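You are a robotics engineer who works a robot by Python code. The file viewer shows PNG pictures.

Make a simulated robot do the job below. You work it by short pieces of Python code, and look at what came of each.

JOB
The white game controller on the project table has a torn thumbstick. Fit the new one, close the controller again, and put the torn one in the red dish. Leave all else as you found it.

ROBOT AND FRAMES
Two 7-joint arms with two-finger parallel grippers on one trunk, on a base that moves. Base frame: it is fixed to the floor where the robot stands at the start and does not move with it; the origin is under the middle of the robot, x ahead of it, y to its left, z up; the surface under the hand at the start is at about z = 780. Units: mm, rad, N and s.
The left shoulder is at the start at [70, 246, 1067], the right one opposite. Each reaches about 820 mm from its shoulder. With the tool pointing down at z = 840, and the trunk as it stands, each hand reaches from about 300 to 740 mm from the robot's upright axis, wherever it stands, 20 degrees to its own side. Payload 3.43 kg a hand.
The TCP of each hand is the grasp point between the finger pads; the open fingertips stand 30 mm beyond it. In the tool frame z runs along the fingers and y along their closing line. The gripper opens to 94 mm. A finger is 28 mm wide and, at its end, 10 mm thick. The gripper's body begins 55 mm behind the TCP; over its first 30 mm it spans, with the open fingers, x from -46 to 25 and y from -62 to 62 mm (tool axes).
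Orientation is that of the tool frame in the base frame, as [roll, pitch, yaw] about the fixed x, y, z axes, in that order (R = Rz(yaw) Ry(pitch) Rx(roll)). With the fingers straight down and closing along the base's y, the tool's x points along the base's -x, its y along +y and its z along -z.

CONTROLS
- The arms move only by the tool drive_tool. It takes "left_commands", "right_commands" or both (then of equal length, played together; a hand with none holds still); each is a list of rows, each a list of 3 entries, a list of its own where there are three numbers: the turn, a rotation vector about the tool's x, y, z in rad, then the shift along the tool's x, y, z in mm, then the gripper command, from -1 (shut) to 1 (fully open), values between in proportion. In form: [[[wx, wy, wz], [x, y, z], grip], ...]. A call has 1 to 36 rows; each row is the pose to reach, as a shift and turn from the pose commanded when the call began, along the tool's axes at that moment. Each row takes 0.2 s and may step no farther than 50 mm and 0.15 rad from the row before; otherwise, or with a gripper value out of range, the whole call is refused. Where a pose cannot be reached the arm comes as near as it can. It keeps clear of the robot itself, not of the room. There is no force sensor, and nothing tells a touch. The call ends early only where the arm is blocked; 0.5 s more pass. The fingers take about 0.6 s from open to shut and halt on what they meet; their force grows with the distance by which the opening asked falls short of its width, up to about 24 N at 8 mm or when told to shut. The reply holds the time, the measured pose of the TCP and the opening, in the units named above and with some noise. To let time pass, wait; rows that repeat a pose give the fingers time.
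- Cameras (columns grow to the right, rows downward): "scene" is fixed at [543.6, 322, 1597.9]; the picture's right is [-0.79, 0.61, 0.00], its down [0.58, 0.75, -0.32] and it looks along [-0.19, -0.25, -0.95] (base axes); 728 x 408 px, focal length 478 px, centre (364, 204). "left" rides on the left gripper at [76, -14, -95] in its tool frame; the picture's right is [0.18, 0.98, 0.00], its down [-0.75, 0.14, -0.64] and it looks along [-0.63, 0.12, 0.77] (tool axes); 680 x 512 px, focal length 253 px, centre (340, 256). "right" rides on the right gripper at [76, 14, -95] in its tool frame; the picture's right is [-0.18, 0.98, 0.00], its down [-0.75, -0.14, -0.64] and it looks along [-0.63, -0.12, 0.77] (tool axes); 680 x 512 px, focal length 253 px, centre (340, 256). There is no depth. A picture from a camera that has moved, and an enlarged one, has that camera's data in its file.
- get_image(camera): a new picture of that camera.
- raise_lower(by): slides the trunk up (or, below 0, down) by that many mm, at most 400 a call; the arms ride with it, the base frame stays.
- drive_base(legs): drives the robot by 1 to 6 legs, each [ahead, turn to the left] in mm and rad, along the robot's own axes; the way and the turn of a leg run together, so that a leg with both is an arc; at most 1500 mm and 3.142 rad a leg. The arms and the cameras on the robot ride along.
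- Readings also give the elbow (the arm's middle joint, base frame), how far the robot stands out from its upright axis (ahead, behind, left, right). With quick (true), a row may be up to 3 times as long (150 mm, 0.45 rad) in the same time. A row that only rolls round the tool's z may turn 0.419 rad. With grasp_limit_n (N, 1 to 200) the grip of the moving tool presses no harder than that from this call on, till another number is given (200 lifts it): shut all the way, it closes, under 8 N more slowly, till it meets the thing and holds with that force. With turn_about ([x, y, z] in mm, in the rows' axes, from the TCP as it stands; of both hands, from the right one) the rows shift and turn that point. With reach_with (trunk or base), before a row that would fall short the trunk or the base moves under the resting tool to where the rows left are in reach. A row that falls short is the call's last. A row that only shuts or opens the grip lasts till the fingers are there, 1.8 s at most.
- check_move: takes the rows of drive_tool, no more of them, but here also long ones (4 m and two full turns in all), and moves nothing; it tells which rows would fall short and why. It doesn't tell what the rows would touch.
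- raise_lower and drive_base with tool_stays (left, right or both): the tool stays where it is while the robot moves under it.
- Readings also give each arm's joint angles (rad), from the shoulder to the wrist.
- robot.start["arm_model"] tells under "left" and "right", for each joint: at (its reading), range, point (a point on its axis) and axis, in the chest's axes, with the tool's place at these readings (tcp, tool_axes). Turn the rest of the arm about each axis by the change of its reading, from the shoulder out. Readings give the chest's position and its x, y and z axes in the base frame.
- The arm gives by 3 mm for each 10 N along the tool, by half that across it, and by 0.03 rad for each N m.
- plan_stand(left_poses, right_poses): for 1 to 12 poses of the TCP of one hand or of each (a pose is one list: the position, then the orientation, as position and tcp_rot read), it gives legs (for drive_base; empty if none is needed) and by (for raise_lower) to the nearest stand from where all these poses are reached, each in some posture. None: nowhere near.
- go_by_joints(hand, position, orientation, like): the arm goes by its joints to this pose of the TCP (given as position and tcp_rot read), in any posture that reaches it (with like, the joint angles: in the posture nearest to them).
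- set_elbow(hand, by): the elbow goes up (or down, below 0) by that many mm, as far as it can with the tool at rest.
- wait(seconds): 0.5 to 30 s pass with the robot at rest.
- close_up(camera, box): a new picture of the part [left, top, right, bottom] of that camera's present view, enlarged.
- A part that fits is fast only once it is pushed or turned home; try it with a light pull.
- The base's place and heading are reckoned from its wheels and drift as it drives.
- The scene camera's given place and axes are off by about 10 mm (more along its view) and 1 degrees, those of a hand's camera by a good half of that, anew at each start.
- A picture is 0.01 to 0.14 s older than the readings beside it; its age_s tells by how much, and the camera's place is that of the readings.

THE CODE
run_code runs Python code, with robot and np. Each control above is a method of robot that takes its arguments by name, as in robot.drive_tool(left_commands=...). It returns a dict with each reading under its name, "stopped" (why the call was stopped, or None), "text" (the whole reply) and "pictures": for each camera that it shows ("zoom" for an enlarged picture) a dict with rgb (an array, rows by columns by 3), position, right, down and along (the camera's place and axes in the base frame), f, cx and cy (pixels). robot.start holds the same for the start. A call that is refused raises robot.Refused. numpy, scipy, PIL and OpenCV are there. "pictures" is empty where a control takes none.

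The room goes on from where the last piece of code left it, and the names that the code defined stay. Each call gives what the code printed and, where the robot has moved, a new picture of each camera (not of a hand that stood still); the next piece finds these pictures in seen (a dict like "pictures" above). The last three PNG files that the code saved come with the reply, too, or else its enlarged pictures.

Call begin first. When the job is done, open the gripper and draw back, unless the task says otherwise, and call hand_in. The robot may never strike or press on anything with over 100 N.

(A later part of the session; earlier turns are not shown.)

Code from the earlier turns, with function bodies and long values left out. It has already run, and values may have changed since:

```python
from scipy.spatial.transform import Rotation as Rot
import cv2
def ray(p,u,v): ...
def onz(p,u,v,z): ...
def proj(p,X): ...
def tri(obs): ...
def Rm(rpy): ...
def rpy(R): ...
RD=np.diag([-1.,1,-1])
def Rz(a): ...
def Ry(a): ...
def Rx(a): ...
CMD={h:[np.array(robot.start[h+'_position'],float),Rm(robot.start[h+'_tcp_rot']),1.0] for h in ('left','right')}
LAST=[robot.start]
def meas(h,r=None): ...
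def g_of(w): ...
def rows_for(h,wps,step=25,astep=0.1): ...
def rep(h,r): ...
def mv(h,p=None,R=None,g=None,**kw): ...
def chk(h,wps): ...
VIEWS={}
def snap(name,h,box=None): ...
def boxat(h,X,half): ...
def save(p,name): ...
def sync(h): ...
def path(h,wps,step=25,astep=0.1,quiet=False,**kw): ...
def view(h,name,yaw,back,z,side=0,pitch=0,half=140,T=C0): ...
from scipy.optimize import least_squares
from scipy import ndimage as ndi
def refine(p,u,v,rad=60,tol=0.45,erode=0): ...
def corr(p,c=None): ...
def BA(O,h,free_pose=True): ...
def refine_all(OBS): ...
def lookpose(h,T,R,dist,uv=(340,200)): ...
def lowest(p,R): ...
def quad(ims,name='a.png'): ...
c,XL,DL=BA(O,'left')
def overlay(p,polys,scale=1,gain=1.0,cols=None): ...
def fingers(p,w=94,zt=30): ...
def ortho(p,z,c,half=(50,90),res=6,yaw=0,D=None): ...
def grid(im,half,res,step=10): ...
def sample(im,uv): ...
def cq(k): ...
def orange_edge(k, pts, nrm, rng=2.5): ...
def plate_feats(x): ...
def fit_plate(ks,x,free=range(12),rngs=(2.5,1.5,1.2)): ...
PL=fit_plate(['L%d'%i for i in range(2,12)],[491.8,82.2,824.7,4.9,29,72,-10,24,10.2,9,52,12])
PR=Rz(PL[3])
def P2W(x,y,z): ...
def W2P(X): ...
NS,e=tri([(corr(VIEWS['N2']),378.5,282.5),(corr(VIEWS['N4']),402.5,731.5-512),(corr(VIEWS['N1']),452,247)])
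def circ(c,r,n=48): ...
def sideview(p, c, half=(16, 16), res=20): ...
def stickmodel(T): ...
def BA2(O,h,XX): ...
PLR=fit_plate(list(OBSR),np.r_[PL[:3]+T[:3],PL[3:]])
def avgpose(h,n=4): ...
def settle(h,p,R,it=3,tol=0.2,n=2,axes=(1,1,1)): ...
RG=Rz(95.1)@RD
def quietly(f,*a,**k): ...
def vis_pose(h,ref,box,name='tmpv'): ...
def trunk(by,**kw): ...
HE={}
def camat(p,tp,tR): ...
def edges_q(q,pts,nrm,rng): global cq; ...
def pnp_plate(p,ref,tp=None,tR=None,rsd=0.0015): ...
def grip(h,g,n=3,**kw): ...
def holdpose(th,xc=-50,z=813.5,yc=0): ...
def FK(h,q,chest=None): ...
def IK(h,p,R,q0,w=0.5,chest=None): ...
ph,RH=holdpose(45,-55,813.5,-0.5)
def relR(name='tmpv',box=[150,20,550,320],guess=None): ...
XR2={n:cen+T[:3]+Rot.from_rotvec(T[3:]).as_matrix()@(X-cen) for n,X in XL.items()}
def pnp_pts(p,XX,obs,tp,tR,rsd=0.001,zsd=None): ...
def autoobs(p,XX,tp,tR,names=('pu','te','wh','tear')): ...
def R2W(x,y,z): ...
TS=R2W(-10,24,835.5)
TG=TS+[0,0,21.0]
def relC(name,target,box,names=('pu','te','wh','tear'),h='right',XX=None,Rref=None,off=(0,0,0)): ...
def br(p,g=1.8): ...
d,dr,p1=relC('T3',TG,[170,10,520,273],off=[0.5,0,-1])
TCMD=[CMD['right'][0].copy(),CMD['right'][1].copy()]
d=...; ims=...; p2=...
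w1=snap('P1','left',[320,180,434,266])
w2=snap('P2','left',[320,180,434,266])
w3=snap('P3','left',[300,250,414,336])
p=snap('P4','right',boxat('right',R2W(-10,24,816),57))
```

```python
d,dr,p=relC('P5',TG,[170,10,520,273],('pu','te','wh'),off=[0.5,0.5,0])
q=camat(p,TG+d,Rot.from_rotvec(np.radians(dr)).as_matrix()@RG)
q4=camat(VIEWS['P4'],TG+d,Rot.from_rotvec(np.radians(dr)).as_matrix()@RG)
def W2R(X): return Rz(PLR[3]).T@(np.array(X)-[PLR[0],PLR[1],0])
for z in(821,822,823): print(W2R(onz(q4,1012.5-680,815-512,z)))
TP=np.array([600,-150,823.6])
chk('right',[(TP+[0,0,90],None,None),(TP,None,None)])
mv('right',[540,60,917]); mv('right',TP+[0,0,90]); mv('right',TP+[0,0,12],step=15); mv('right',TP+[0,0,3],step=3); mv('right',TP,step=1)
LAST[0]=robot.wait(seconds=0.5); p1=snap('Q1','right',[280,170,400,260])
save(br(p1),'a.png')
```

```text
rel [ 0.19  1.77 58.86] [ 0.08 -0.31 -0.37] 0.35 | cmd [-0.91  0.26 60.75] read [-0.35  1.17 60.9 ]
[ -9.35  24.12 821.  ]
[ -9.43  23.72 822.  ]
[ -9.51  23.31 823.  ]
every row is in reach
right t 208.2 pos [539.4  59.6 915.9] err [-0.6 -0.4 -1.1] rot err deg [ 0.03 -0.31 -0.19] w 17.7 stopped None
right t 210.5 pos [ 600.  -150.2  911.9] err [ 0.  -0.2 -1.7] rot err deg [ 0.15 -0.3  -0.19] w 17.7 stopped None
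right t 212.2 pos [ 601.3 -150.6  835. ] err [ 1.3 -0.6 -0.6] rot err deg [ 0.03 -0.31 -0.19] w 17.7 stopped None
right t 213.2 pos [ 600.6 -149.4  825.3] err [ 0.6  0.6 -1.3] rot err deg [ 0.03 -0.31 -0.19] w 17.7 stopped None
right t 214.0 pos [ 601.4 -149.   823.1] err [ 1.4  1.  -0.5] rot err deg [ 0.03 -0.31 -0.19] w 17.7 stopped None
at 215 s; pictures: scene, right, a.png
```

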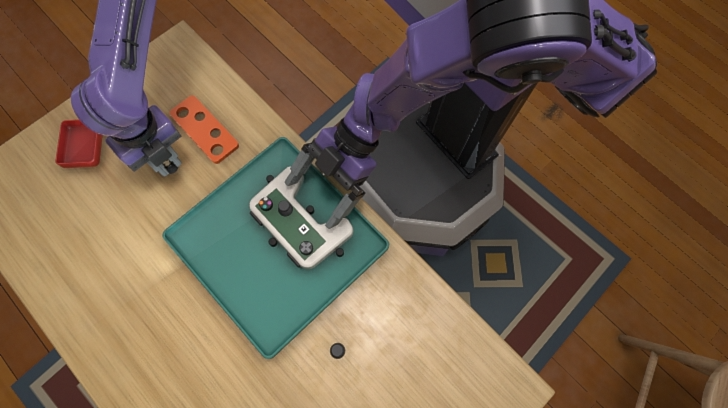

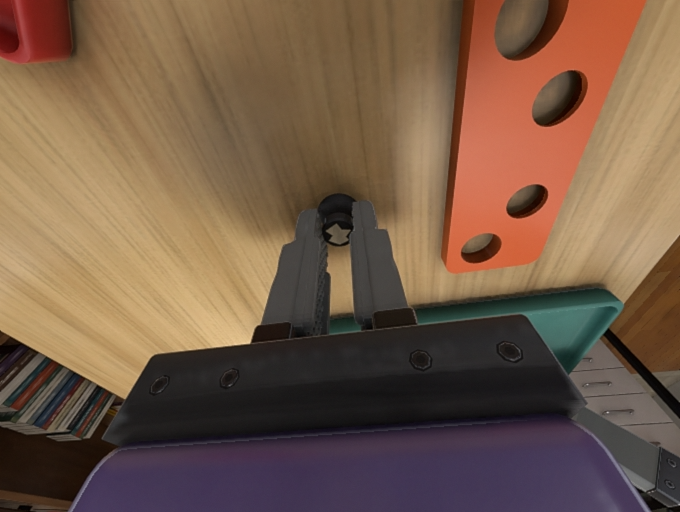

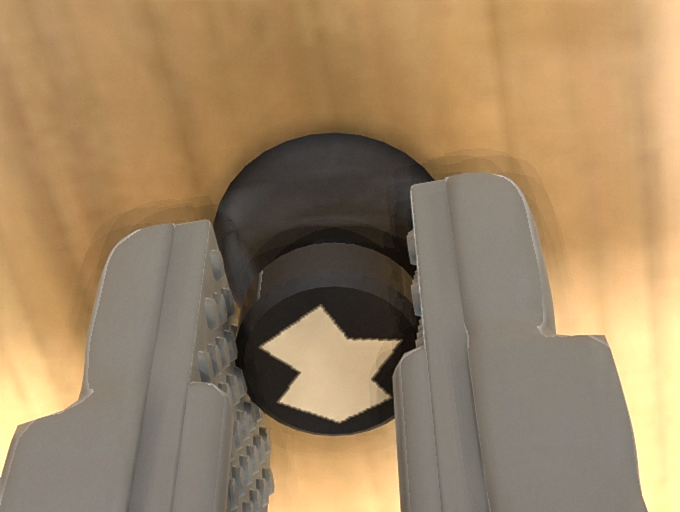

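```python
mv('right',TP-[0,0,0.8],quiet=True)
grip('right',g_of(23),2); grip('right',g_of(36),2); TPCMD=[CMD['right'][0].copy(),CMD['right'][1].copy()]
p2=snap('Q2','right',[280,170,400,260])
mv('right',TP+[0,0,30],step=8); mv('right',[560,-150,930])
mv('left',ph+[0,0,3],step=2); mv('left',ph+[0,0,22],step=6)
back=[([455,78,890],Rz(5)@Ry(-30)@RD,None),([475,95,905],Rz(-10)@Ry(-10)@RD,None),(P2W(-10,24,905),Rz(-84.97)@RD,None)]
chk('left',back+[([555,297,900],None,None),([555,297,824],None,None)])
quad([br(p1),br(p2)])
```

```text
right t 215.7 pos [ 598.6 -149.5  822.1] err [-1.4  0.5 -0.7] rot err deg [ 0.04 -0.36 -0.19] w 22.8 stopped None
right t 216.5 pos [ 598.4 -149.7  822.3] err [-1.6  0.3 -0.5] rot err deg [ 0.04 -0.36 -0.19] w 35.7 stopped None
right t 217.8 pos [ 598.7 -149.1  852.3] err [-1.3  0.9 -1.3] rot err deg [ 0.04 -0.36 -0.19] w 35.7 stopped None
right t 219.2 pos [ 561.4 -148.6  928.6] err [ 1.4  1.4 -1.4] rot err deg [ 0.09 -0.25 -0.25] w 35.7 stopped None
left t 220.3 pos [425.   76.5 849.9] err [-0.86  0.51  2.29] rot err deg [0.01 0.14 0.01] w 94.0 stopped None
left t 221.4 pos [424.8  76.5 868. ] err [-1.06  0.51  1.39] rot err deg [0.01 0.14 0.01] w 94.0 stopped None
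every row is in reach
at 221 s; pictures: scene, right, left, a.png
```

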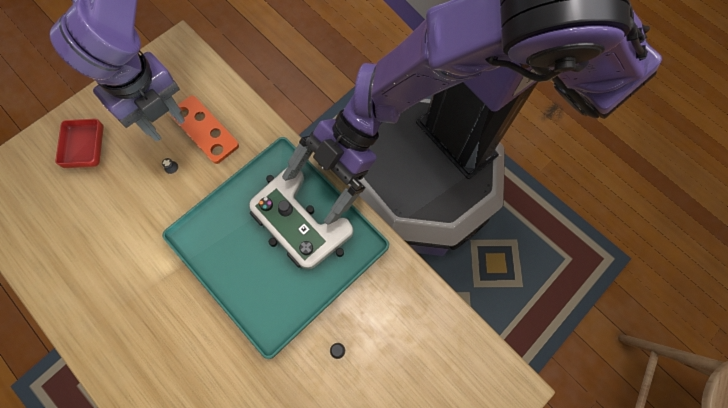

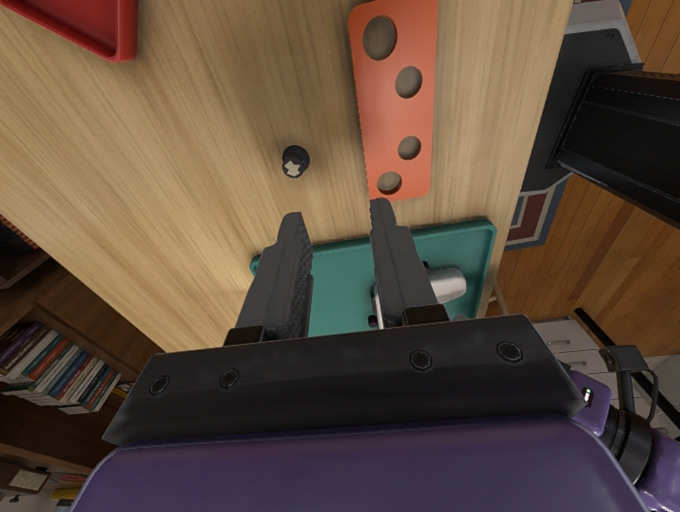

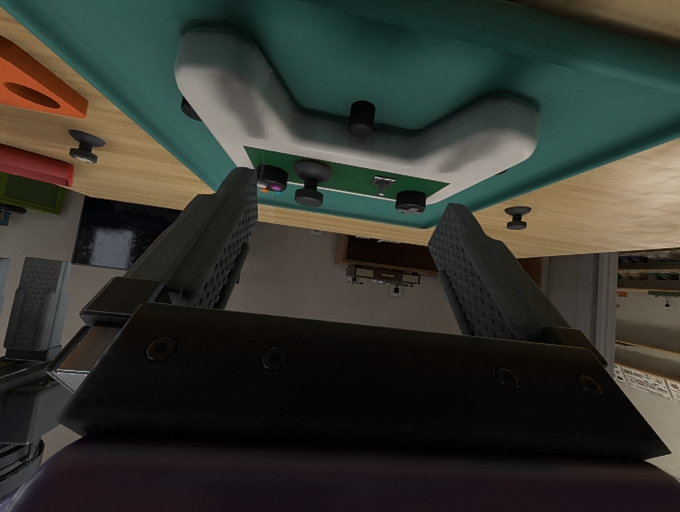

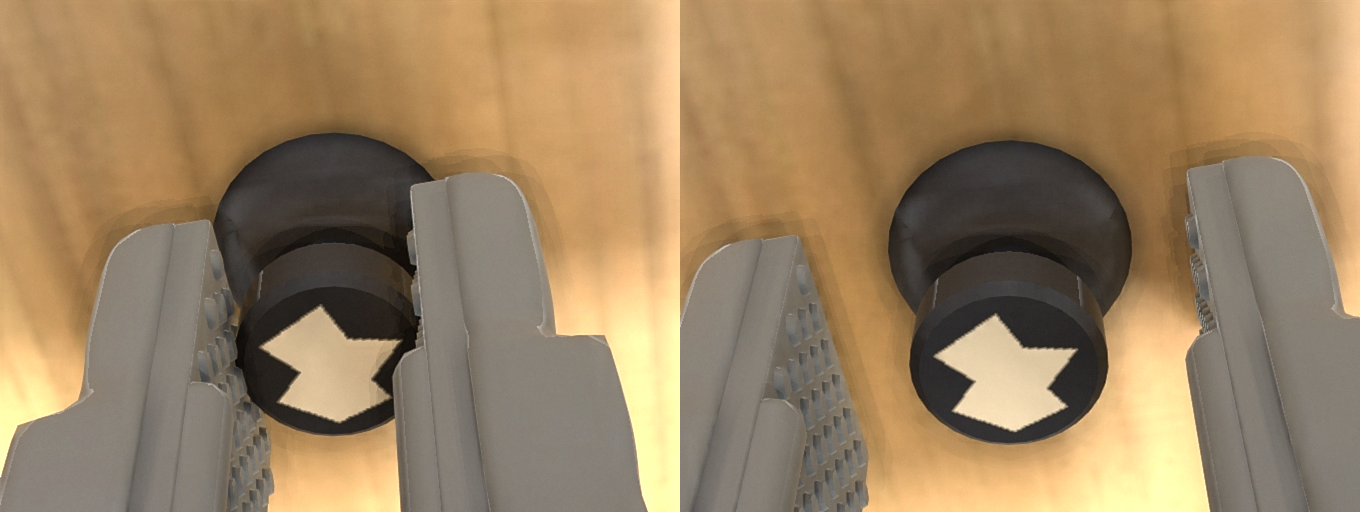

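```python
RL=Rz(-84.97)@RD
path('left',back,astep=0.12); LAST[0]=robot.wait(seconds=0.5)
BL=[190,40,490,266]
a=snap('A1','left',BL); a2=snap('A1z','left',boxat('left',P2W(-10,24,818),57))
mv('left',[NS[0],NS[1],890]); mv('left',[NS[0],NS[1],850],g=g_of(36),step=10); LAST[0]=robot.wait(seconds=0.5)
BS=[287,170,401,256]
b=snap('A2','left',BS)
quad([br(a,1.5),br(a2),br(b,2.2),overlay(b,fingers(b,36),1,2.2)])
```

```text
left t 225.6 pos [478.7 106.5 907.7] err [-1.11  1.17  2.7 ] rot err deg [ 0.23  0.05 -0.21] w 94.0 stopped None
left t 228.5 pos [553.4 295.6 890.4] err [-2.15 -1.32  0.4 ] rot err deg [0.1  0.22 0.02] w 94.0 stopped None
left t 229.9 pos [554.1 298.  851.4] err [-1.45  1.08  1.4 ] rot err deg [0.04 0.21 0.02] w 35.5 stopped None
at 230 s; pictures: scene, left, a.png
```

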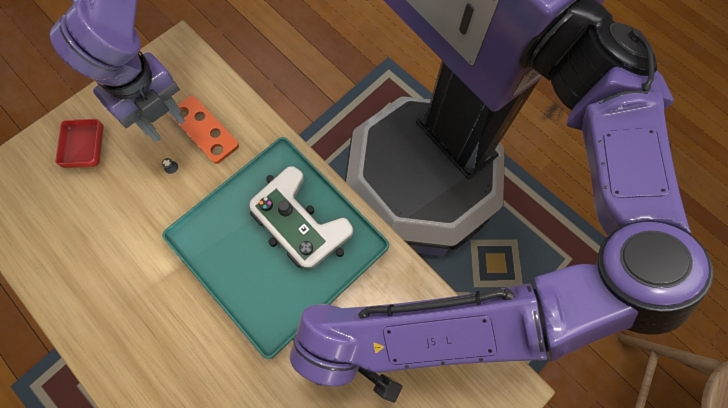

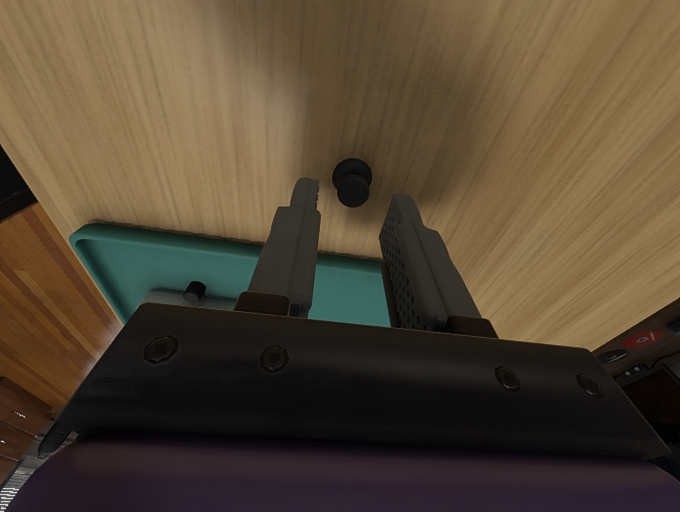

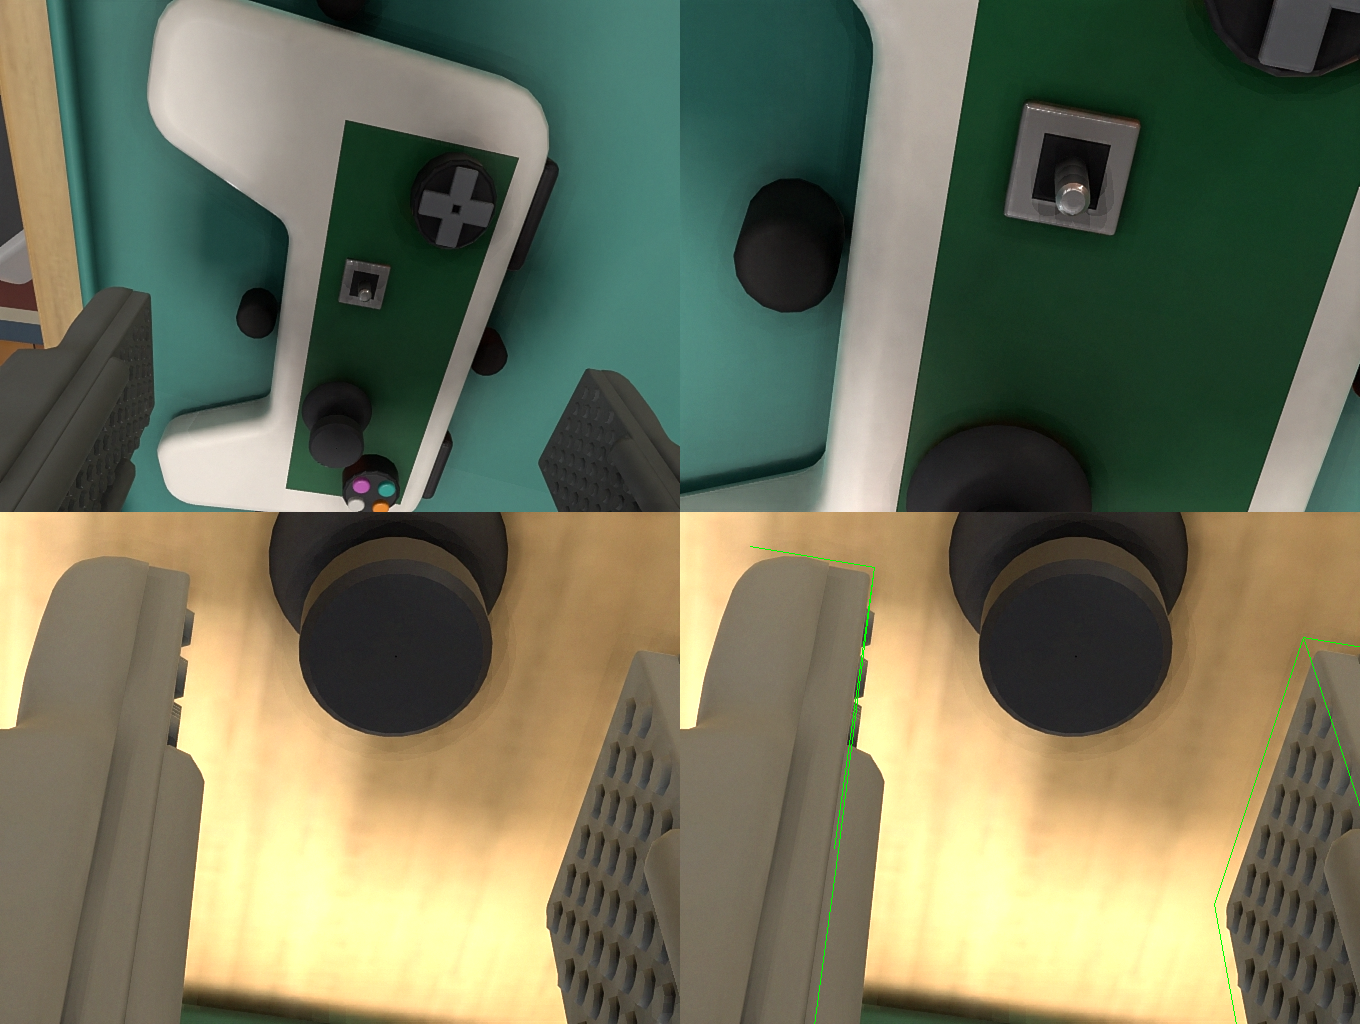

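```python
def toolcam(p):
    return camat(p,np.zeros(3),np.eye(3))
def fit_stick(p,c0,rcap=9.3,show=False,cam=None,axis=(0,0,1),free_r=False):
    # silhouette of the stick in the tool frame; c0 = centre of the cap's top, axis points from cap to dome
    q=toolcam(p) if cam is None else cam; g=p['rgb'].astype(float).sum(2)/3; c=np.array(c0,float); ax=np.array(axis,float)
    th=np.linspace(0,2*np.pi,72,endpoint=False); Nn=np.c_[np.cos(th),np.sin(th),0*th]
    for rng in(2.5,1.2,0.8):
        s=np.linspace(-rng,rng,51); obs=[]
        for (dz,r,sel) in((1.0,rcap,lambda t:np.cos(t)<-0.15),(22.0,13.0,lambda t:np.cos(t)>0.25)):
            for t,n in zip(th,Nn):
                if not sel(t): continue
                P=c+ax*dz+r*n; uv=proj(q,P+s[:,None]*n)
                if (uv<3).any() or (uv[:,0]>676).any() or (uv[:,1]>508).any(): continue
                v=sample(p['rgb'],uv).mean(1); d=ndi.gaussian_filter1d(v,1.2,order=1); i=np.argmax(d[3:-3])+3
                if v[-4:].mean()<1.5*v[:4].mean()+3: continue
                w=np.clip(d[i-3:i+4],0,None); obs.append((dz,r,n,proj(q,P+(w@s[i-3:i+4]/w.sum())*n)))
        def res(x):
            out=[]
            for dz,r,n,uv in obs:
                o,d=ray(q,*uv); C=x[:3]+ax*dz; X=o+d*(C[2]-o[2])/d[2]; out.append(np.linalg.norm(X-C)-r-(x[3] if dz<5 else 0))
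            return np.r_[out,x[3]*(0.01 if free_r else 10)]
        ss=least_squares(res,np.r_[c,0],loss='cauchy',f_scale=0.1); c=ss.x[:3]
    print('stick',c,'dr',ss.x[3].round(2),len(obs),np.median(abs(ss.fun)).round(3))
    return c
def stickpolys(c,sg=1): return [circ(c,8.2),circ(c+[0,0,sg*1],9.3),circ(c+[0,0,sg*6.5],9.3),circ(c+[0,0,sg*22],13),[c]]
def ovq(p,q,polys,gain=2.0):
    pp_=dict(q); pp_['cam']='scene'; pp_['rgb']=p['rgb'].astype(float); return overlay(pp_,polys,1,gain)
BS2=[287,140,401,226]
b=snap('A3','left',BS2); q=toolcam(b)
o,d=ray(toolcam(VIEWS['A2']),396,144); c0=o+d*(47.8-o[2])/d[2]; print(c0)
c=fit_stick(b,c0)
save(ovq(b,q,stickpolys(c)),'a.png')
```

```text
[ 0.04  1.73 47.8 ]
stick [-0.12  1.75 47.65] dr 0.0 64 0.028
at 230 s; pictures: a.png
```

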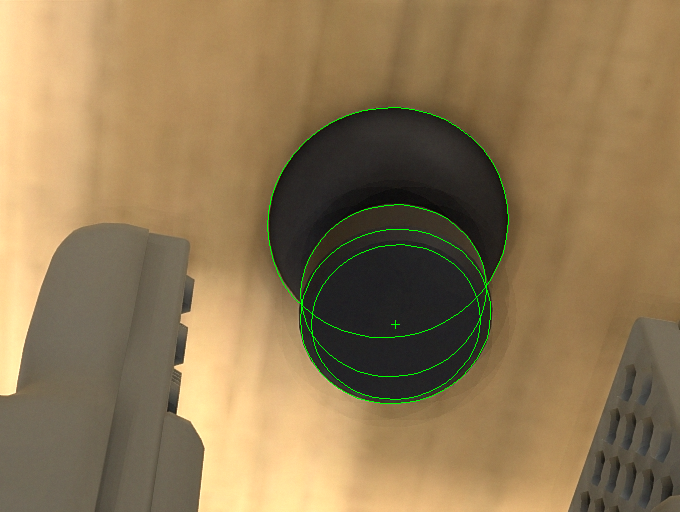

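```python
tgt=np.array([0,0.2,20.5])
for i in range(5):
    e=c-tgt
    if np.abs(e[:2]).max()<0.5 and abs(e[2])<0.8: break
    mv('left',CMD['left'][0]+CMD['left'][1]@(e*(1 if i==0 else 0.8)),step=6,quiet=True); LAST[0]=robot.wait(seconds=0.5)
    b=snap('A4','left',BS); c=fit_stick(b,tgt)
im1=ovq(b,toolcam(b),stickpolys(c))
grip('left',g_of(24),1); grip('left',-1,4,grasp_limit_n=24); LAST[0]=robot.wait(seconds=0.5)
b=snap('A5','left',BS); c=fit_stick(b,c)
quad([im1,ovq(b,toolcam(b),stickpolys(c))])
```

```text
stick [-0.26 -0.78 19.77] dr 0.0 64 0.031
stick [-0.27  0.54 20.66] dr 0.0 64 0.027
left t 234.0 pos [554.8 298.2 824.5] err [-1.54  1.53  1.06] rot err deg [0.04 0.21 0.02] w 23.7 stopped None
left t 235.2 pos [556. 298. 825.] err [-0.34  1.33  1.56] rot err deg [0.04 0.21 0.02] w 17.6 stopped None
stick [-0.53 -0.26 20.49] dr 0.0 35 0.045
at 236 s; pictures: scene, left, a.png
```

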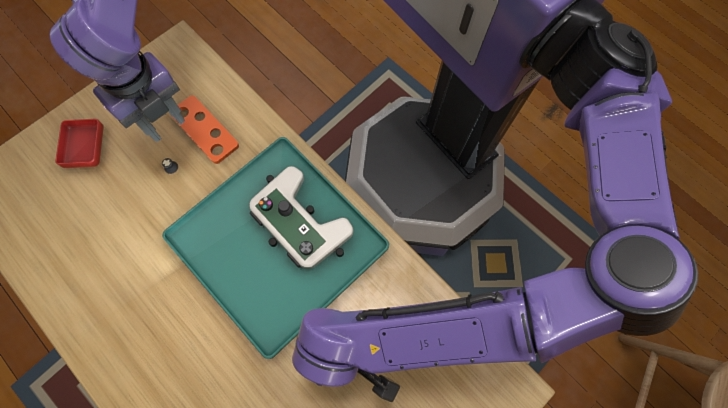

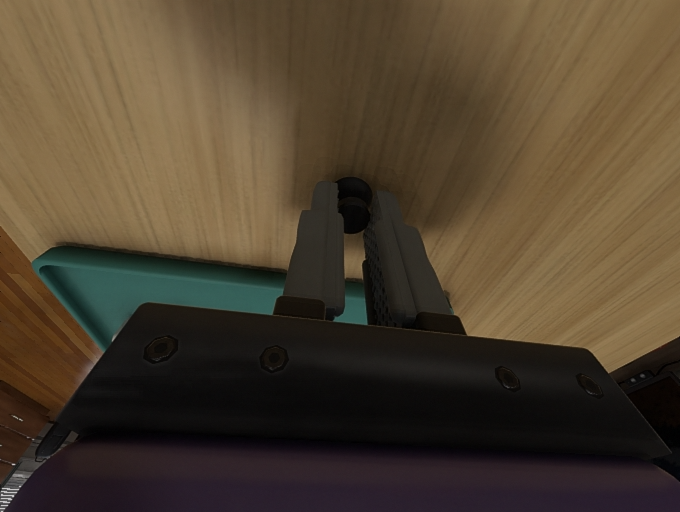

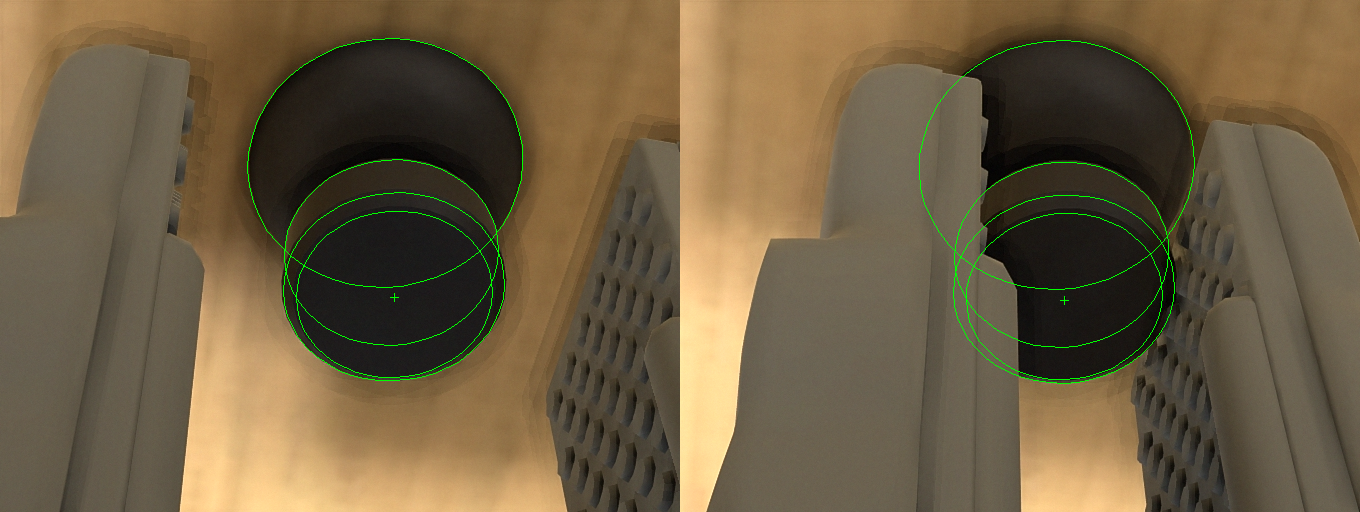

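```python
mv('left',CMD['left'][0]+[0,0,15],step=5); mv('left',[NS[0],NS[1],895])
PO=P2W(-10,24,823.5)
mv('left',[PO[0],PO[1],895]); mv('left',[PO[0]+1,PO[1]-0.5,876],step=8); LAST[0]=robot.wait(seconds=0.5)
a=snap('B1','left',BL); b=snap('B1s','left',BS); c=fit_stick(b,c)
quad([br(a,1.5),ovq(b,toolcam(b),stickpolys(c))])
# side view for the right camera
RS=Rz(15)@Ry(-48)@RD
ps=lookpose('right',PO,RS,200,(345,200)); print(ps,lowest(ps,RS),W2P(ps+RS@[-14,47,30]),W2P(ps+RS@[-14,-47,30]),W2P(ps+RS@[-46,0,-55]),ps+RS@HE['right'][0])
wpr=[([470,-100,930],Rz(45)@Ry(-15)@RD,1.0),(ps+[0,-80,40],Rz(15)@Ry(-35)@RD,None),(ps+[0,0,15],RS,None),(ps,RS,None)]
print([round(lowest(w[0],w[1])) for w in wpr])
chk('right',wpr)
```

```text
left t 236.7 pos [554.3 297.4 839.1] err [-2.04  0.73  0.66] rot err deg [0.04 0.21 0.02] w 17.6 stopped None
left t 237.8 pos [553.9 297.6 897.5] err [-1.65  0.68  2.5 ] rot err deg [0.04 0.21 0.02] w 17.6 stopped None
left t 240.2 pos [479.1 106.1 896. ] err [-0.71  0.77  1.  ] rot err deg [0.04 0.21 0.02] w 17.6 stopped None
left t 241.3 pos [479.1 104.2 877.5] err [-1.71 -0.63  1.5 ] rot err deg [0.04 0.21 0.02] w 17.6 stopped None
stick [ 1.77 -0.58 17.71] dr -0.0 28 0.091
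[410.93  86.42 867.55] 837.0693254877499 [-57.22  62.98 857.88] [-40.95 -29.6  857.88] [-90.21   9.46 938.53] [292.11  69.18 871.75]
[897, 875, 852, 837]
every row is in reach
at 242 s; pictures: scene, left, a.png
```

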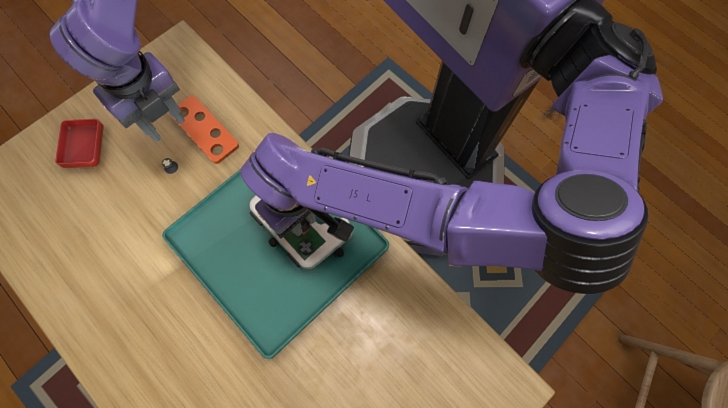

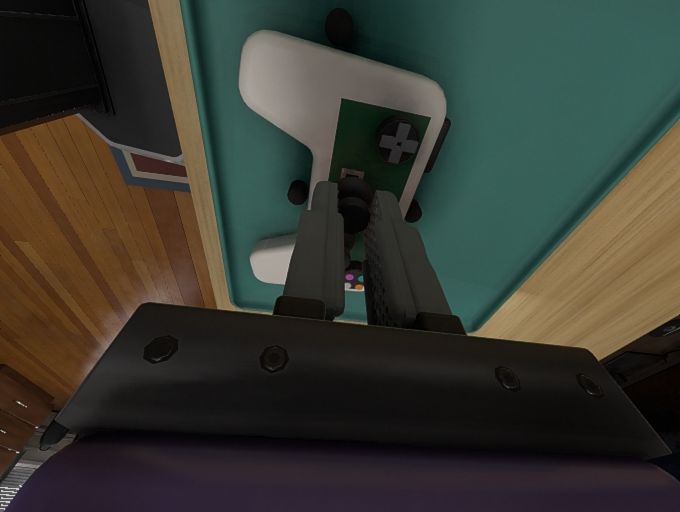

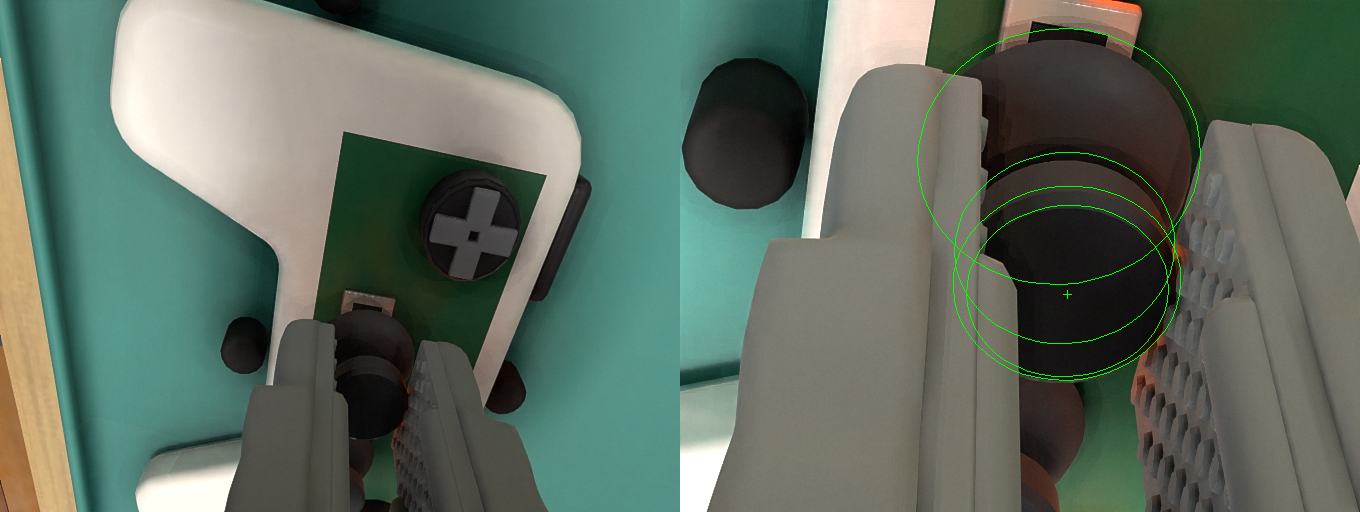

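```python
CS=np.array([-0.5,-0.26,20.5])
path('right',wpr,astep=0.1)
mv('right',ps+[0,0,-12],step=6); LAST[0]=robot.wait(seconds=0.5)
print(LAST[0]['text'])
BR=boxat('right',PO,57)
w=snap('C1','right',BR); w2=snap('C1w','right',boxat('right',P2W(0,0,820),130))
quad([br(w,2),br(w2,1.5)])
```

```text
right t 246.8 pos [411.3  87.2 867.2] err [ 0.37  0.78 -0.35] rot err deg [ 0.14 -0.15 -0.02] w 94.1 stopped None
right t 247.7 pos [411.8  87.3 853.4] err [ 0.87  0.88 -2.15] rot err deg [0.01 0.05 0.01] w 94.1 stopped None
time: 248.2
left_position: [479.1, 104.3, 877.5]
left_tcp_rot: [-3.138, -0.001, 1.659]
left_grip_width: 17.6
left_joint angles: [2.056, 0.532, 1.007, 1.808, -0.803, -1.426, 0.014]
left_elbow: [310.1, 371.5, 1175.1]
right_position: [411.9, 87.3, 853.4]
right_tcp_rot: [3.139, 0.837, -2.88]
right_grip_width: 94.1
right_joint angles: [2.246, -0.182, 0.946, 2.068, -1.861, -1.185, 2.625]
right_elbow: [299.7, -172.6, 1225.4]
trunk travel left (down, up): [-647.0, 193.0]
robot x, y, heading: [1.2, 1.3, -0.002]
stands out: [536.0, 272.0, 447.0, 309.0]
chest position: [0.5, -0.1, 1070.5]
chest axes: [[1.0, 0.0, -0.0001], [0.0, 1.0, -0.0001], [0.0001, 0.0001, 1.0]]
at 248 s; pictures: scene, right, a.png
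```

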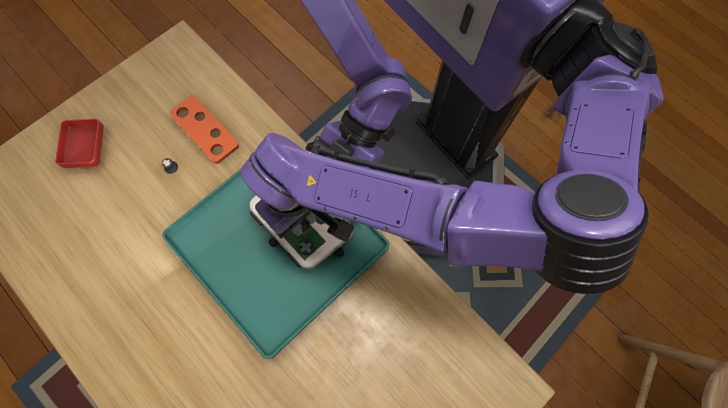

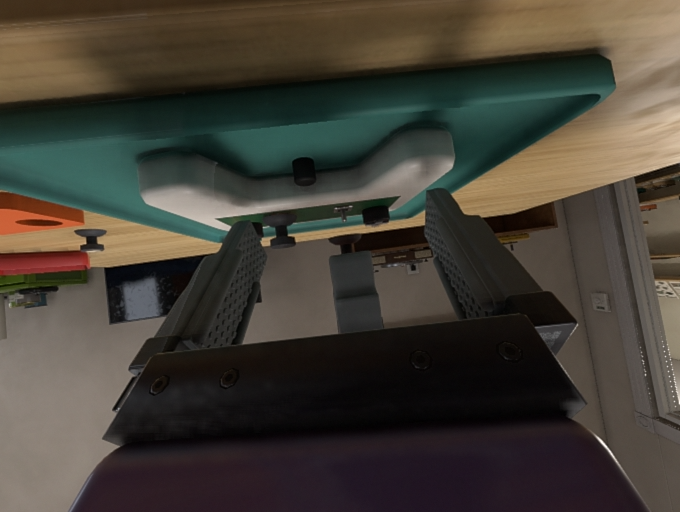

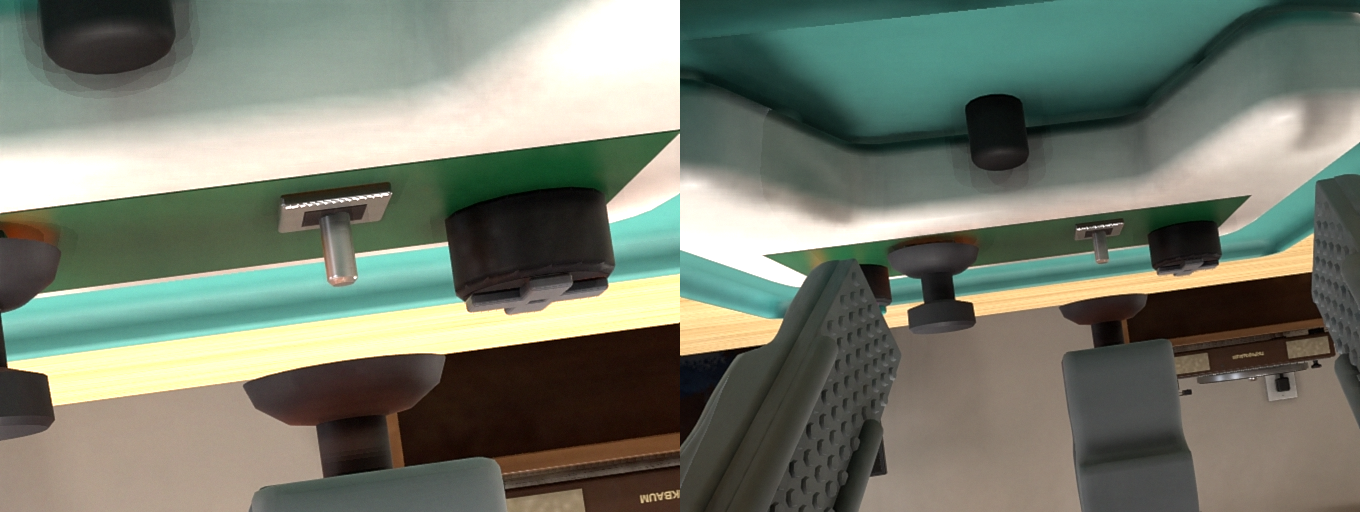

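```python
a=VIEWS['A1']
t0=a['cp']+[-1,1,1.5]; o=autoobs(a,XL,t0,a['tR'],('pu','te')); o['dp']=np.array([456.5,209.5]); print(o)
tp,tR,e=pnp_pts(a,XL,o,t0,a['tR'],zsd=1.5); print(tp-a['cp'],e)
q=camat(a,tp,tR); qz=camat(VIEWS['A1z'],tp,tR)
for uv in[(345.5,120.5),(518.5,158),(287,488.5)]: print('board',W2P(onz(q,*uv,813.7)))
for uv in[(346,102),(461,118),(435,235),(324,217)]: print('housing',W2P(onz(qz,*uv,814.7)))
print('post',[W2P(onz(qz,392,200,z)) for z in(823,824,825)])
def rectside(p,c,half=(14,20),res=16,gain=2.0,q=None):
    q=corr(p) if q is None else q; n=np.array(c)-q['position']; n[2]=0; n/=np.linalg.norm(n); s=np.cross(n,[0,0,1])
    a=(np.arange(int(2*half[0]*res))+.5)/res-half[0]; b=(np.arange(int(2*half[1]*res))+.5)/res-half[1]
    A,B=np.meshgrid(-a,b,indexing='ij'); X=np.array(c)+A[...,None]*np.array([0,0,1])+B[...,None]*s
    uv=proj(q,X.reshape(-1,3)).reshape(*A.shape,2).astype(np.float32)-.5
    return cv2.remap(np.clip(p['rgb'].astype(float)*gain,0,255).astype(np.uint8),uv[...,0],uv[...,1],cv2.INTER_CUBIC),s
QR=corr(w); o,d=ray(QR,342,283); POR=o+d*(TS[0]-o[0])/d[0]; print('post tip R',POR)
im,s=rectside(w,POR+[0,0,4],(18,24),24,q=QR); print(s)
save(grid(im,(18,24),24,2),'a.png')
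```

```text
{'pu': array([361.36, 486.84]), 'te': array([386.75, 490.42]), 'dp': array([456.5, 209.5])}
[-1.47  0.26  1.42] 0.30315303426834816
board [-23.84  65.96 813.7 ]
board [ 24.66  65.92 813.7 ]
board [-23.57 -65.18 813.7 ]
housing [-16.75  31.03 814.7 ]
housing [ -3.23  31.65 814.7 ]
housing [ -3.    17.28 814.7 ]
housing [-16.81  17.06 814.7 ]
post [array([-10.06,  23.9 , 823.  ]), array([-10.18,  24.29, 824.  ]), array([-10.29,  24.69, 825.  ])]
post tip R [480.45 106.57 822.86]
[ 0.18 -0.98  0.  ]
at 248 s; pictures: a.png
```

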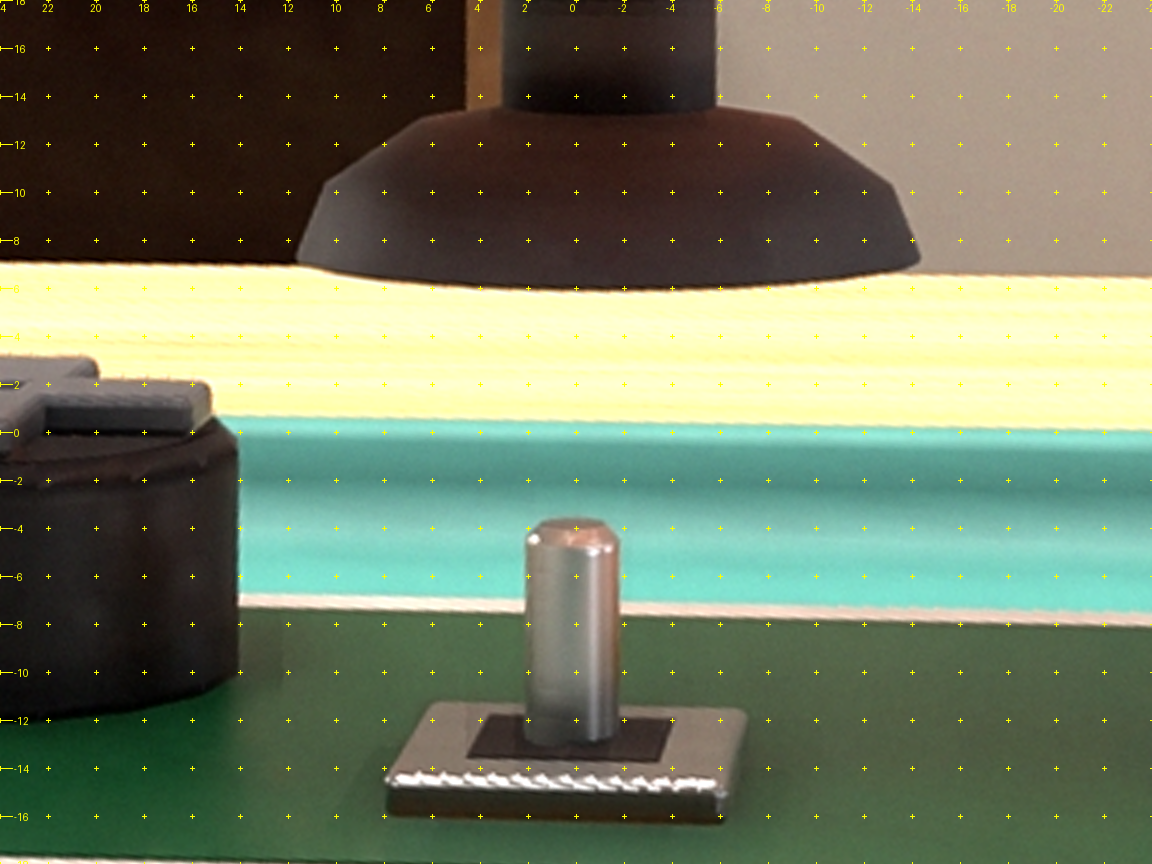

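```python
def board_feats(F,z,a=24.0,b=66.0):
    P=[];N=[]; Rw=Rz(F[3]); c=np.array([F[0],F[1],z])
    for t in np.linspace(-64,64,33):
        for s in(-1,1): P.append(c+Rw@[s*a,t,0]); N.append(Rw@[s,0,0])
    for t in np.linspace(-22,22,16):
        for s in(-1,1): P.append(c+Rw@[t,s*b,0]); N.append(Rw@[0,s,0])
    return np.array(P),np.array(N)
def green_edges(q,P,N,rng):
    s=np.linspace(-rng,rng,61); out=[]
    for p_,n in zip(P,N):
        uv=proj(q,p_+s[:,None]*n)
        if (uv<3).any() or (uv[:,0]>676).any() or (uv[:,1]>508).any(): out.append(None); continue
        c=sample(q['rgb'],uv); a=c[:6].mean(0); b=c[-6:].mean(0)
        if not(a[1]>1.25*a[0] and b[0]>2.5*a[0] and b[0]>55): out.append(None); continue
        g=ndi.gaussian_filter1d(c[:,0],1.5,order=1); i=np.argmax(g[4:-4])+4; w=np.clip(g[i-4:i+5],0,None)
        out.append(proj(q,p_+(w@s[i-4:i+5]/w.sum())*n))
    return out
def pnp_board(p,F,z,tp,tR,rsd=0.001,ab=(24,66),pts=None):
    P,N=board_feats(F,z,*ab); x=np.zeros(6)
    def Q(x): return camat(p,tp+x[:3],Rot.from_rotvec(x[3:]).as_matrix()@tR)
    for rng in(3,1.5,1.2):
        E=green_edges(Q(x),P,N,rng); I=[i for i,e in enumerate(E) if e is not None]; U=np.array([E[i] for i in I])
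        def res(x):
            q=Q(x); d=np.array(q['along'])+((U[:,:1]-q['cx'])*q['right']+(U[:,1:]-q['cy'])*q['down'])/q['f']
            X=q['position']+d*((z-q['position'][2])/d[:,2])[:,None]
            ex=[] if not pts else np.ravel([(proj(q,X_)-uv)/0.7 for X_,uv in pts])
            return np.r_[((X-P[I])*N[I]).sum(1)/0.15,x[3:5]/rsd,x[5]/0.005,ex]
        s=least_squares(res,x,loss='soft_l1',x_scale=[1,1,1,.01,.01,.01]); x=s.x
    return tp+x[:3],Rot.from_rotvec(x[3:]).as_matrix()@tR,len(I),np.median(abs(s.fun))*.15
a=VIEWS['A1']
tp,tR,n,e=pnp_board(a,PL,813.7,a['cp']+[-1,0.5,1.5],a['tR']); print(tp-a['cp'],np.degrees(Rot.from_matrix(tR@a['tR'].T).as_rotvec()),n,e)
q=camat(a,tp,tR); qz=camat(VIEWS['A1z'],tp,tR)
print('housing',np.mean([W2P(onz(qz,*uv,815.2)) for uv in[(346,102),(461,118),(435,235),(324,217)]],0),'post',W2P(onz(qz,392,200,824.2)),'dp',W2P(onz(q,456.5,209.5,826.1)),W2P(XL['dp']))
def measL(name='tmpL'):
    a=snap(name,'left',BL); tp,tR,n,e=pnp_board(a,PL,813.7,a['tp'],a['tR'])
    B=W2P(tp+tR@(CS+[0,0,22])); print('hole in board frame',B-[-10,24,824.2],'n',n,round(e,3),'tilt',np.degrees(Rot.from_matrix(tR@RL.T).as_rotvec()),'read',a['tp']-a['cp']); return B-[-10,24,824.2],a
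B,a=measL()
```

```text
[-1.26  1.91 -0.97] [-1.42  0.09  0.22] 90 0.11123892215788443
housing [-10.24  24.78 815.2 ] post [-10.42  24.99 824.2 ] dp [  8.48  53.41 826.1 ] [  9.   53.  826.1]
hole in board frame [-0.77 -2.    8.94] n 40 0.031 tilt [0.04 0.21 0.43] read [-1.71 -0.53  1.5 ]
at 248 s; pictures: 508_zoom.png
```

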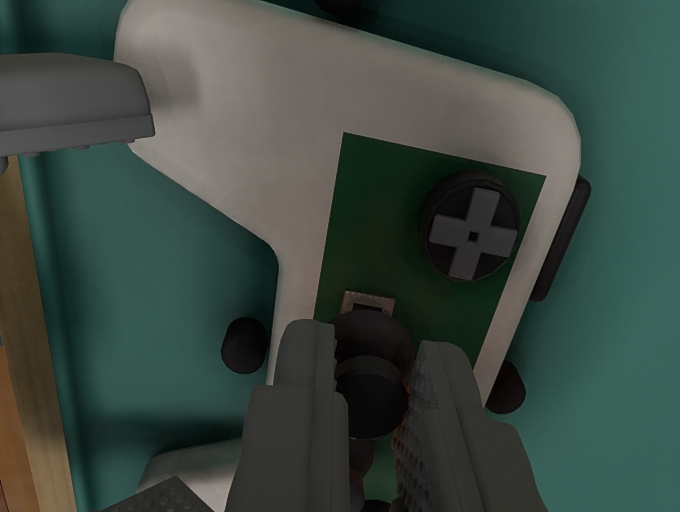

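```python
def board_rays(p,F,z,tp,tR):
    P,N=board_feats(F,z); q=camat(p,tp,tR); E=green_edges(q,P,N,2.5); out={}
    for e,n in zip(E,N):
        if e is None: continue
        X=Rz(F[3]).T@(onz(q,*e,z)-[F[0],F[1],0]); nn=tuple(np.round(Rz(F[3]).T@n).astype(int)[:2].tolist()); out.setdefault(nn,[]).append(X[:2]@nn)
    return {k:(round(float(np.median(v)),2),round(float(np.std(v)),2),len(v)) for k,v in out.items()}
a=VIEWS['A1']; t0=a['cp']+[-1,1,1.5]; o=autoobs(a,XL,t0,a['tR'],('pu','te')); o['dp']=np.array([456.5,209.5]); tpA,tRA,e=pnp_pts(a,XL,o,t0,a['tR'],zsd=1.5)
for z in(813,813.7,814.4): print('A1',z,board_rays(a,PL,z,tpA,tRA))
for k in('T1','T2'):
    p=VIEWS[k]; t0=p['tp']; o=autoobs(p,XR2,t0,p['tR']); tp,tR,e=pnp_pts(p,XR2,o,t0,p['tR'])
    for z in(811.3,812,812.7): print(k,z,board_rays(p,PLR,z,tp,tR))
```

```text
A1 813 {(-1, 0): (23.97, 0.09, 30), (1, 0): (24.93, 0.07, 28), (0, -1): (65.93, 0.04, 8), (0, 1): (65.94, 0.03, 14)}
A1 813.7 {(-1, 0): (23.98, 0.09, 30), (1, 0): (24.73, 0.05, 28), (0, -1): (65.32, 0.08, 8), (0, 1): (66.04, 0.03, 14)}
A1 814.4 {(-1, 0): (23.98, 0.09, 30), (1, 0): (24.49, 0.06, 29), (0, -1): (64.71, 0.1, 8), (0, 1): (66.14, 0.03, 14)}
T1 811.3 {(-1, 0): (24.04, 0.06, 24), (1, 0): (24.93, 0.02, 21), (0, 1): (66.19, 0.06, 8), (0, -1): (65.96, 0.03, 6)}
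T1 812 {(-1, 0): (24.04, 0.06, 24), (1, 0): (24.73, 0.03, 21), (0, 1): (65.65, 0.08, 8), (0, -1): (65.91, 0.03, 6)}
T1 812.7 {(-1, 0): (24.03, 0.06, 24), (1, 0): (24.5, 0.03, 20), (0, 1): (65.1, 0.08, 8), (0, -1): (65.86, 0.02, 6)}
T2 811.3 {(1, 0): (24.96, 0.02, 18), (-1, 0): (24.05, 0.06, 21), (0, 1): (66.16, 0.08, 8), (0, -1): (65.99, 0.01, 2)}
T2 812 {(1, 0): (24.68, 0.02, 19), (-1, 0): (24.04, 0.05, 20), (0, 1): (65.56, 0.08, 8), (0, -1): (65.92, 0.01, 2)}
T2 812.7 {(1, 0): (24.43, 0.02, 18), (-1, 0): (24.04, 0.06, 20), (0, 1): (64.94, 0.08, 8), (0, -1): (65.86, 0.01, 2)}
at 248 s; pictures: none, as the robot has not moved
```

```python
def board_feats(F,z,a=None,b=None):
    P=[];N=[]; Rw=Rz(F[3]); c=np.array([F[0],F[1],z])
    for t in np.linspace(-64,64,33):
        for s,aa in((-1,24.0),(1,24.92)): P.append(c+Rw@[s*aa,t,0]); N.append(Rw@[s,0,0])
    for t in np.linspace(-22,22,16):
        for s in(-1,1): P.append(c+Rw@[t,s*66,0]); N.append(Rw@[0,s,0])
    return np.array(P),np.array(N)
a=VIEWS['A1']
tp,tR,n,e=pnp_board(a,PL,813.05,a['cp']+[-1,0.5,1.5],a['tR']); print(tp-a['cp'],np.degrees(Rot.from_matrix(tR@a['tR'].T).as_rotvec()),n,e)
qz=camat(VIEWS['A1z'],tp,tR)
print('housing',np.mean([W2P(onz(qz,*uv,814.6)) for uv in[(346,102),(461,118),(435,235),(324,217)]],0),'post',W2P(onz(qz,392,200,823.6)))
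def measL(name='tmpL'):
    a=snap(name,'left',BL); tp,tR,n,e=pnp_board(a,PL,813.05,a['tp'],a['tR'])
    B=W2P(tp+tR@(CS+[0,0,22]))-[-10,24,823.6]; print('L: hole-post',B,'n',n,round(e,3),'tilt',np.degrees(Rot.from_matrix(tR@RL.T).as_rotvec()),'read',a['tp']-a['cp']); return B,a
def sideR(name='tmpS'):
    w=snap(name,'right',BR); q=dict(QR); q['rgb']=w['rgb']
    im,s=rectside(w,POR+[0,0,4],(18,24),24,q=q); return im
B,a=measL()
mv('left',CMD['left'][0]+PR@np.array([-B[0],1.5,-7.5]),step=2.5); LAST[0]=robot.wait(seconds=0.5)
B,a=measL(); im=sideR(); save(grid(im,(18,24),24,2),'a.png')
```

```text
[-1.51  0.28  1.48] [-0.01  0.01  0.44] 90 0.04247902786996836
housing [ -9.99  24.21 814.6 ] post [-10.18  24.12 823.6 ]
L: hole-post [-0.84 -1.58 11.68] n 40 0.033 tilt [0.04 0.21 0.49] read [-1.71 -0.53  1.5 ]
left t 249.4 pos [479.8 106.8 870.4] err [-1.71  0.4   1.9 ] rot err deg [0.04 0.21 0.02] w 17.6 stopped None
L: hole-post [-0.26  0.19  3.22] n 36 0.022 tilt [0.04 0.21 0.43] read [-1.61  0.4   1.8 ]
at 250 s; pictures: scene, left, a.png
```

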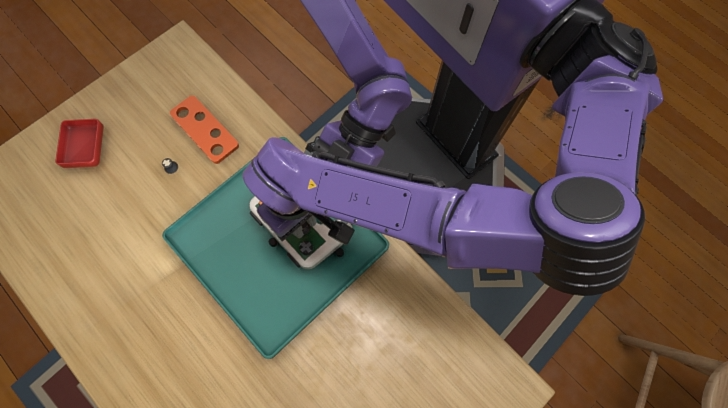

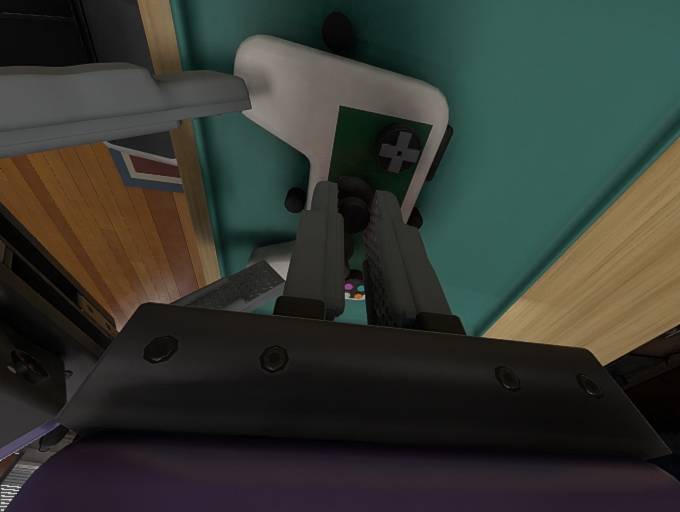

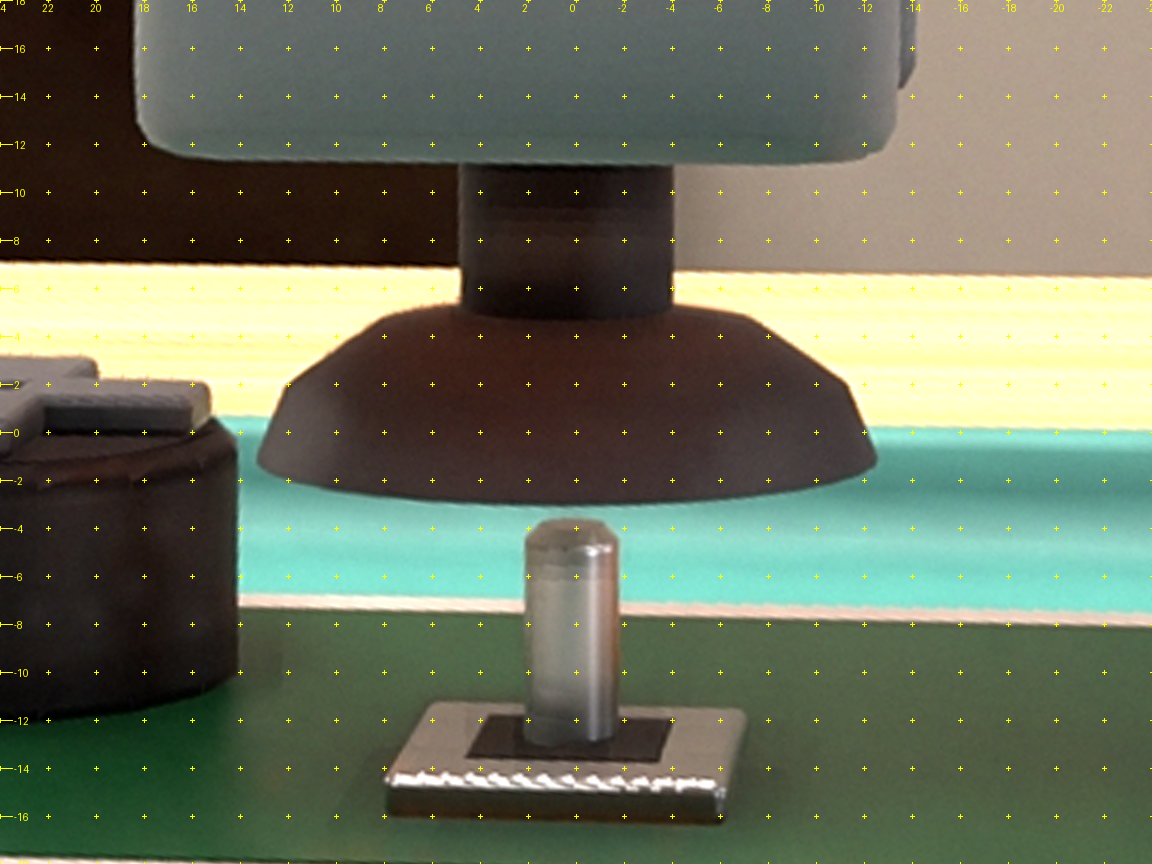

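```python
ICMD=CMD['left'][0].copy()
mv('left',ICMD+PR@np.array([0.15,-0.15,-5.2]),step=1); LAST[0]=robot.wait(seconds=0.5)
B,a=measL(); im=sideR(); save(grid(im,(18,24),24,2),'a.png')
```

```text
left t 251.3 pos [480.8 107.7 866.9] err [-0.87  1.44  3.6 ] rot err deg [0.04 0.21 0.02] w 17.6 stopped None
L: hole-post [ 0.18  0.98 -0.26] n 35 0.026 tilt [0.04 0.21 0.35] read [-0.87  1.34  3.5 ]
at 252 s; pictures: scene, left, a.png
```

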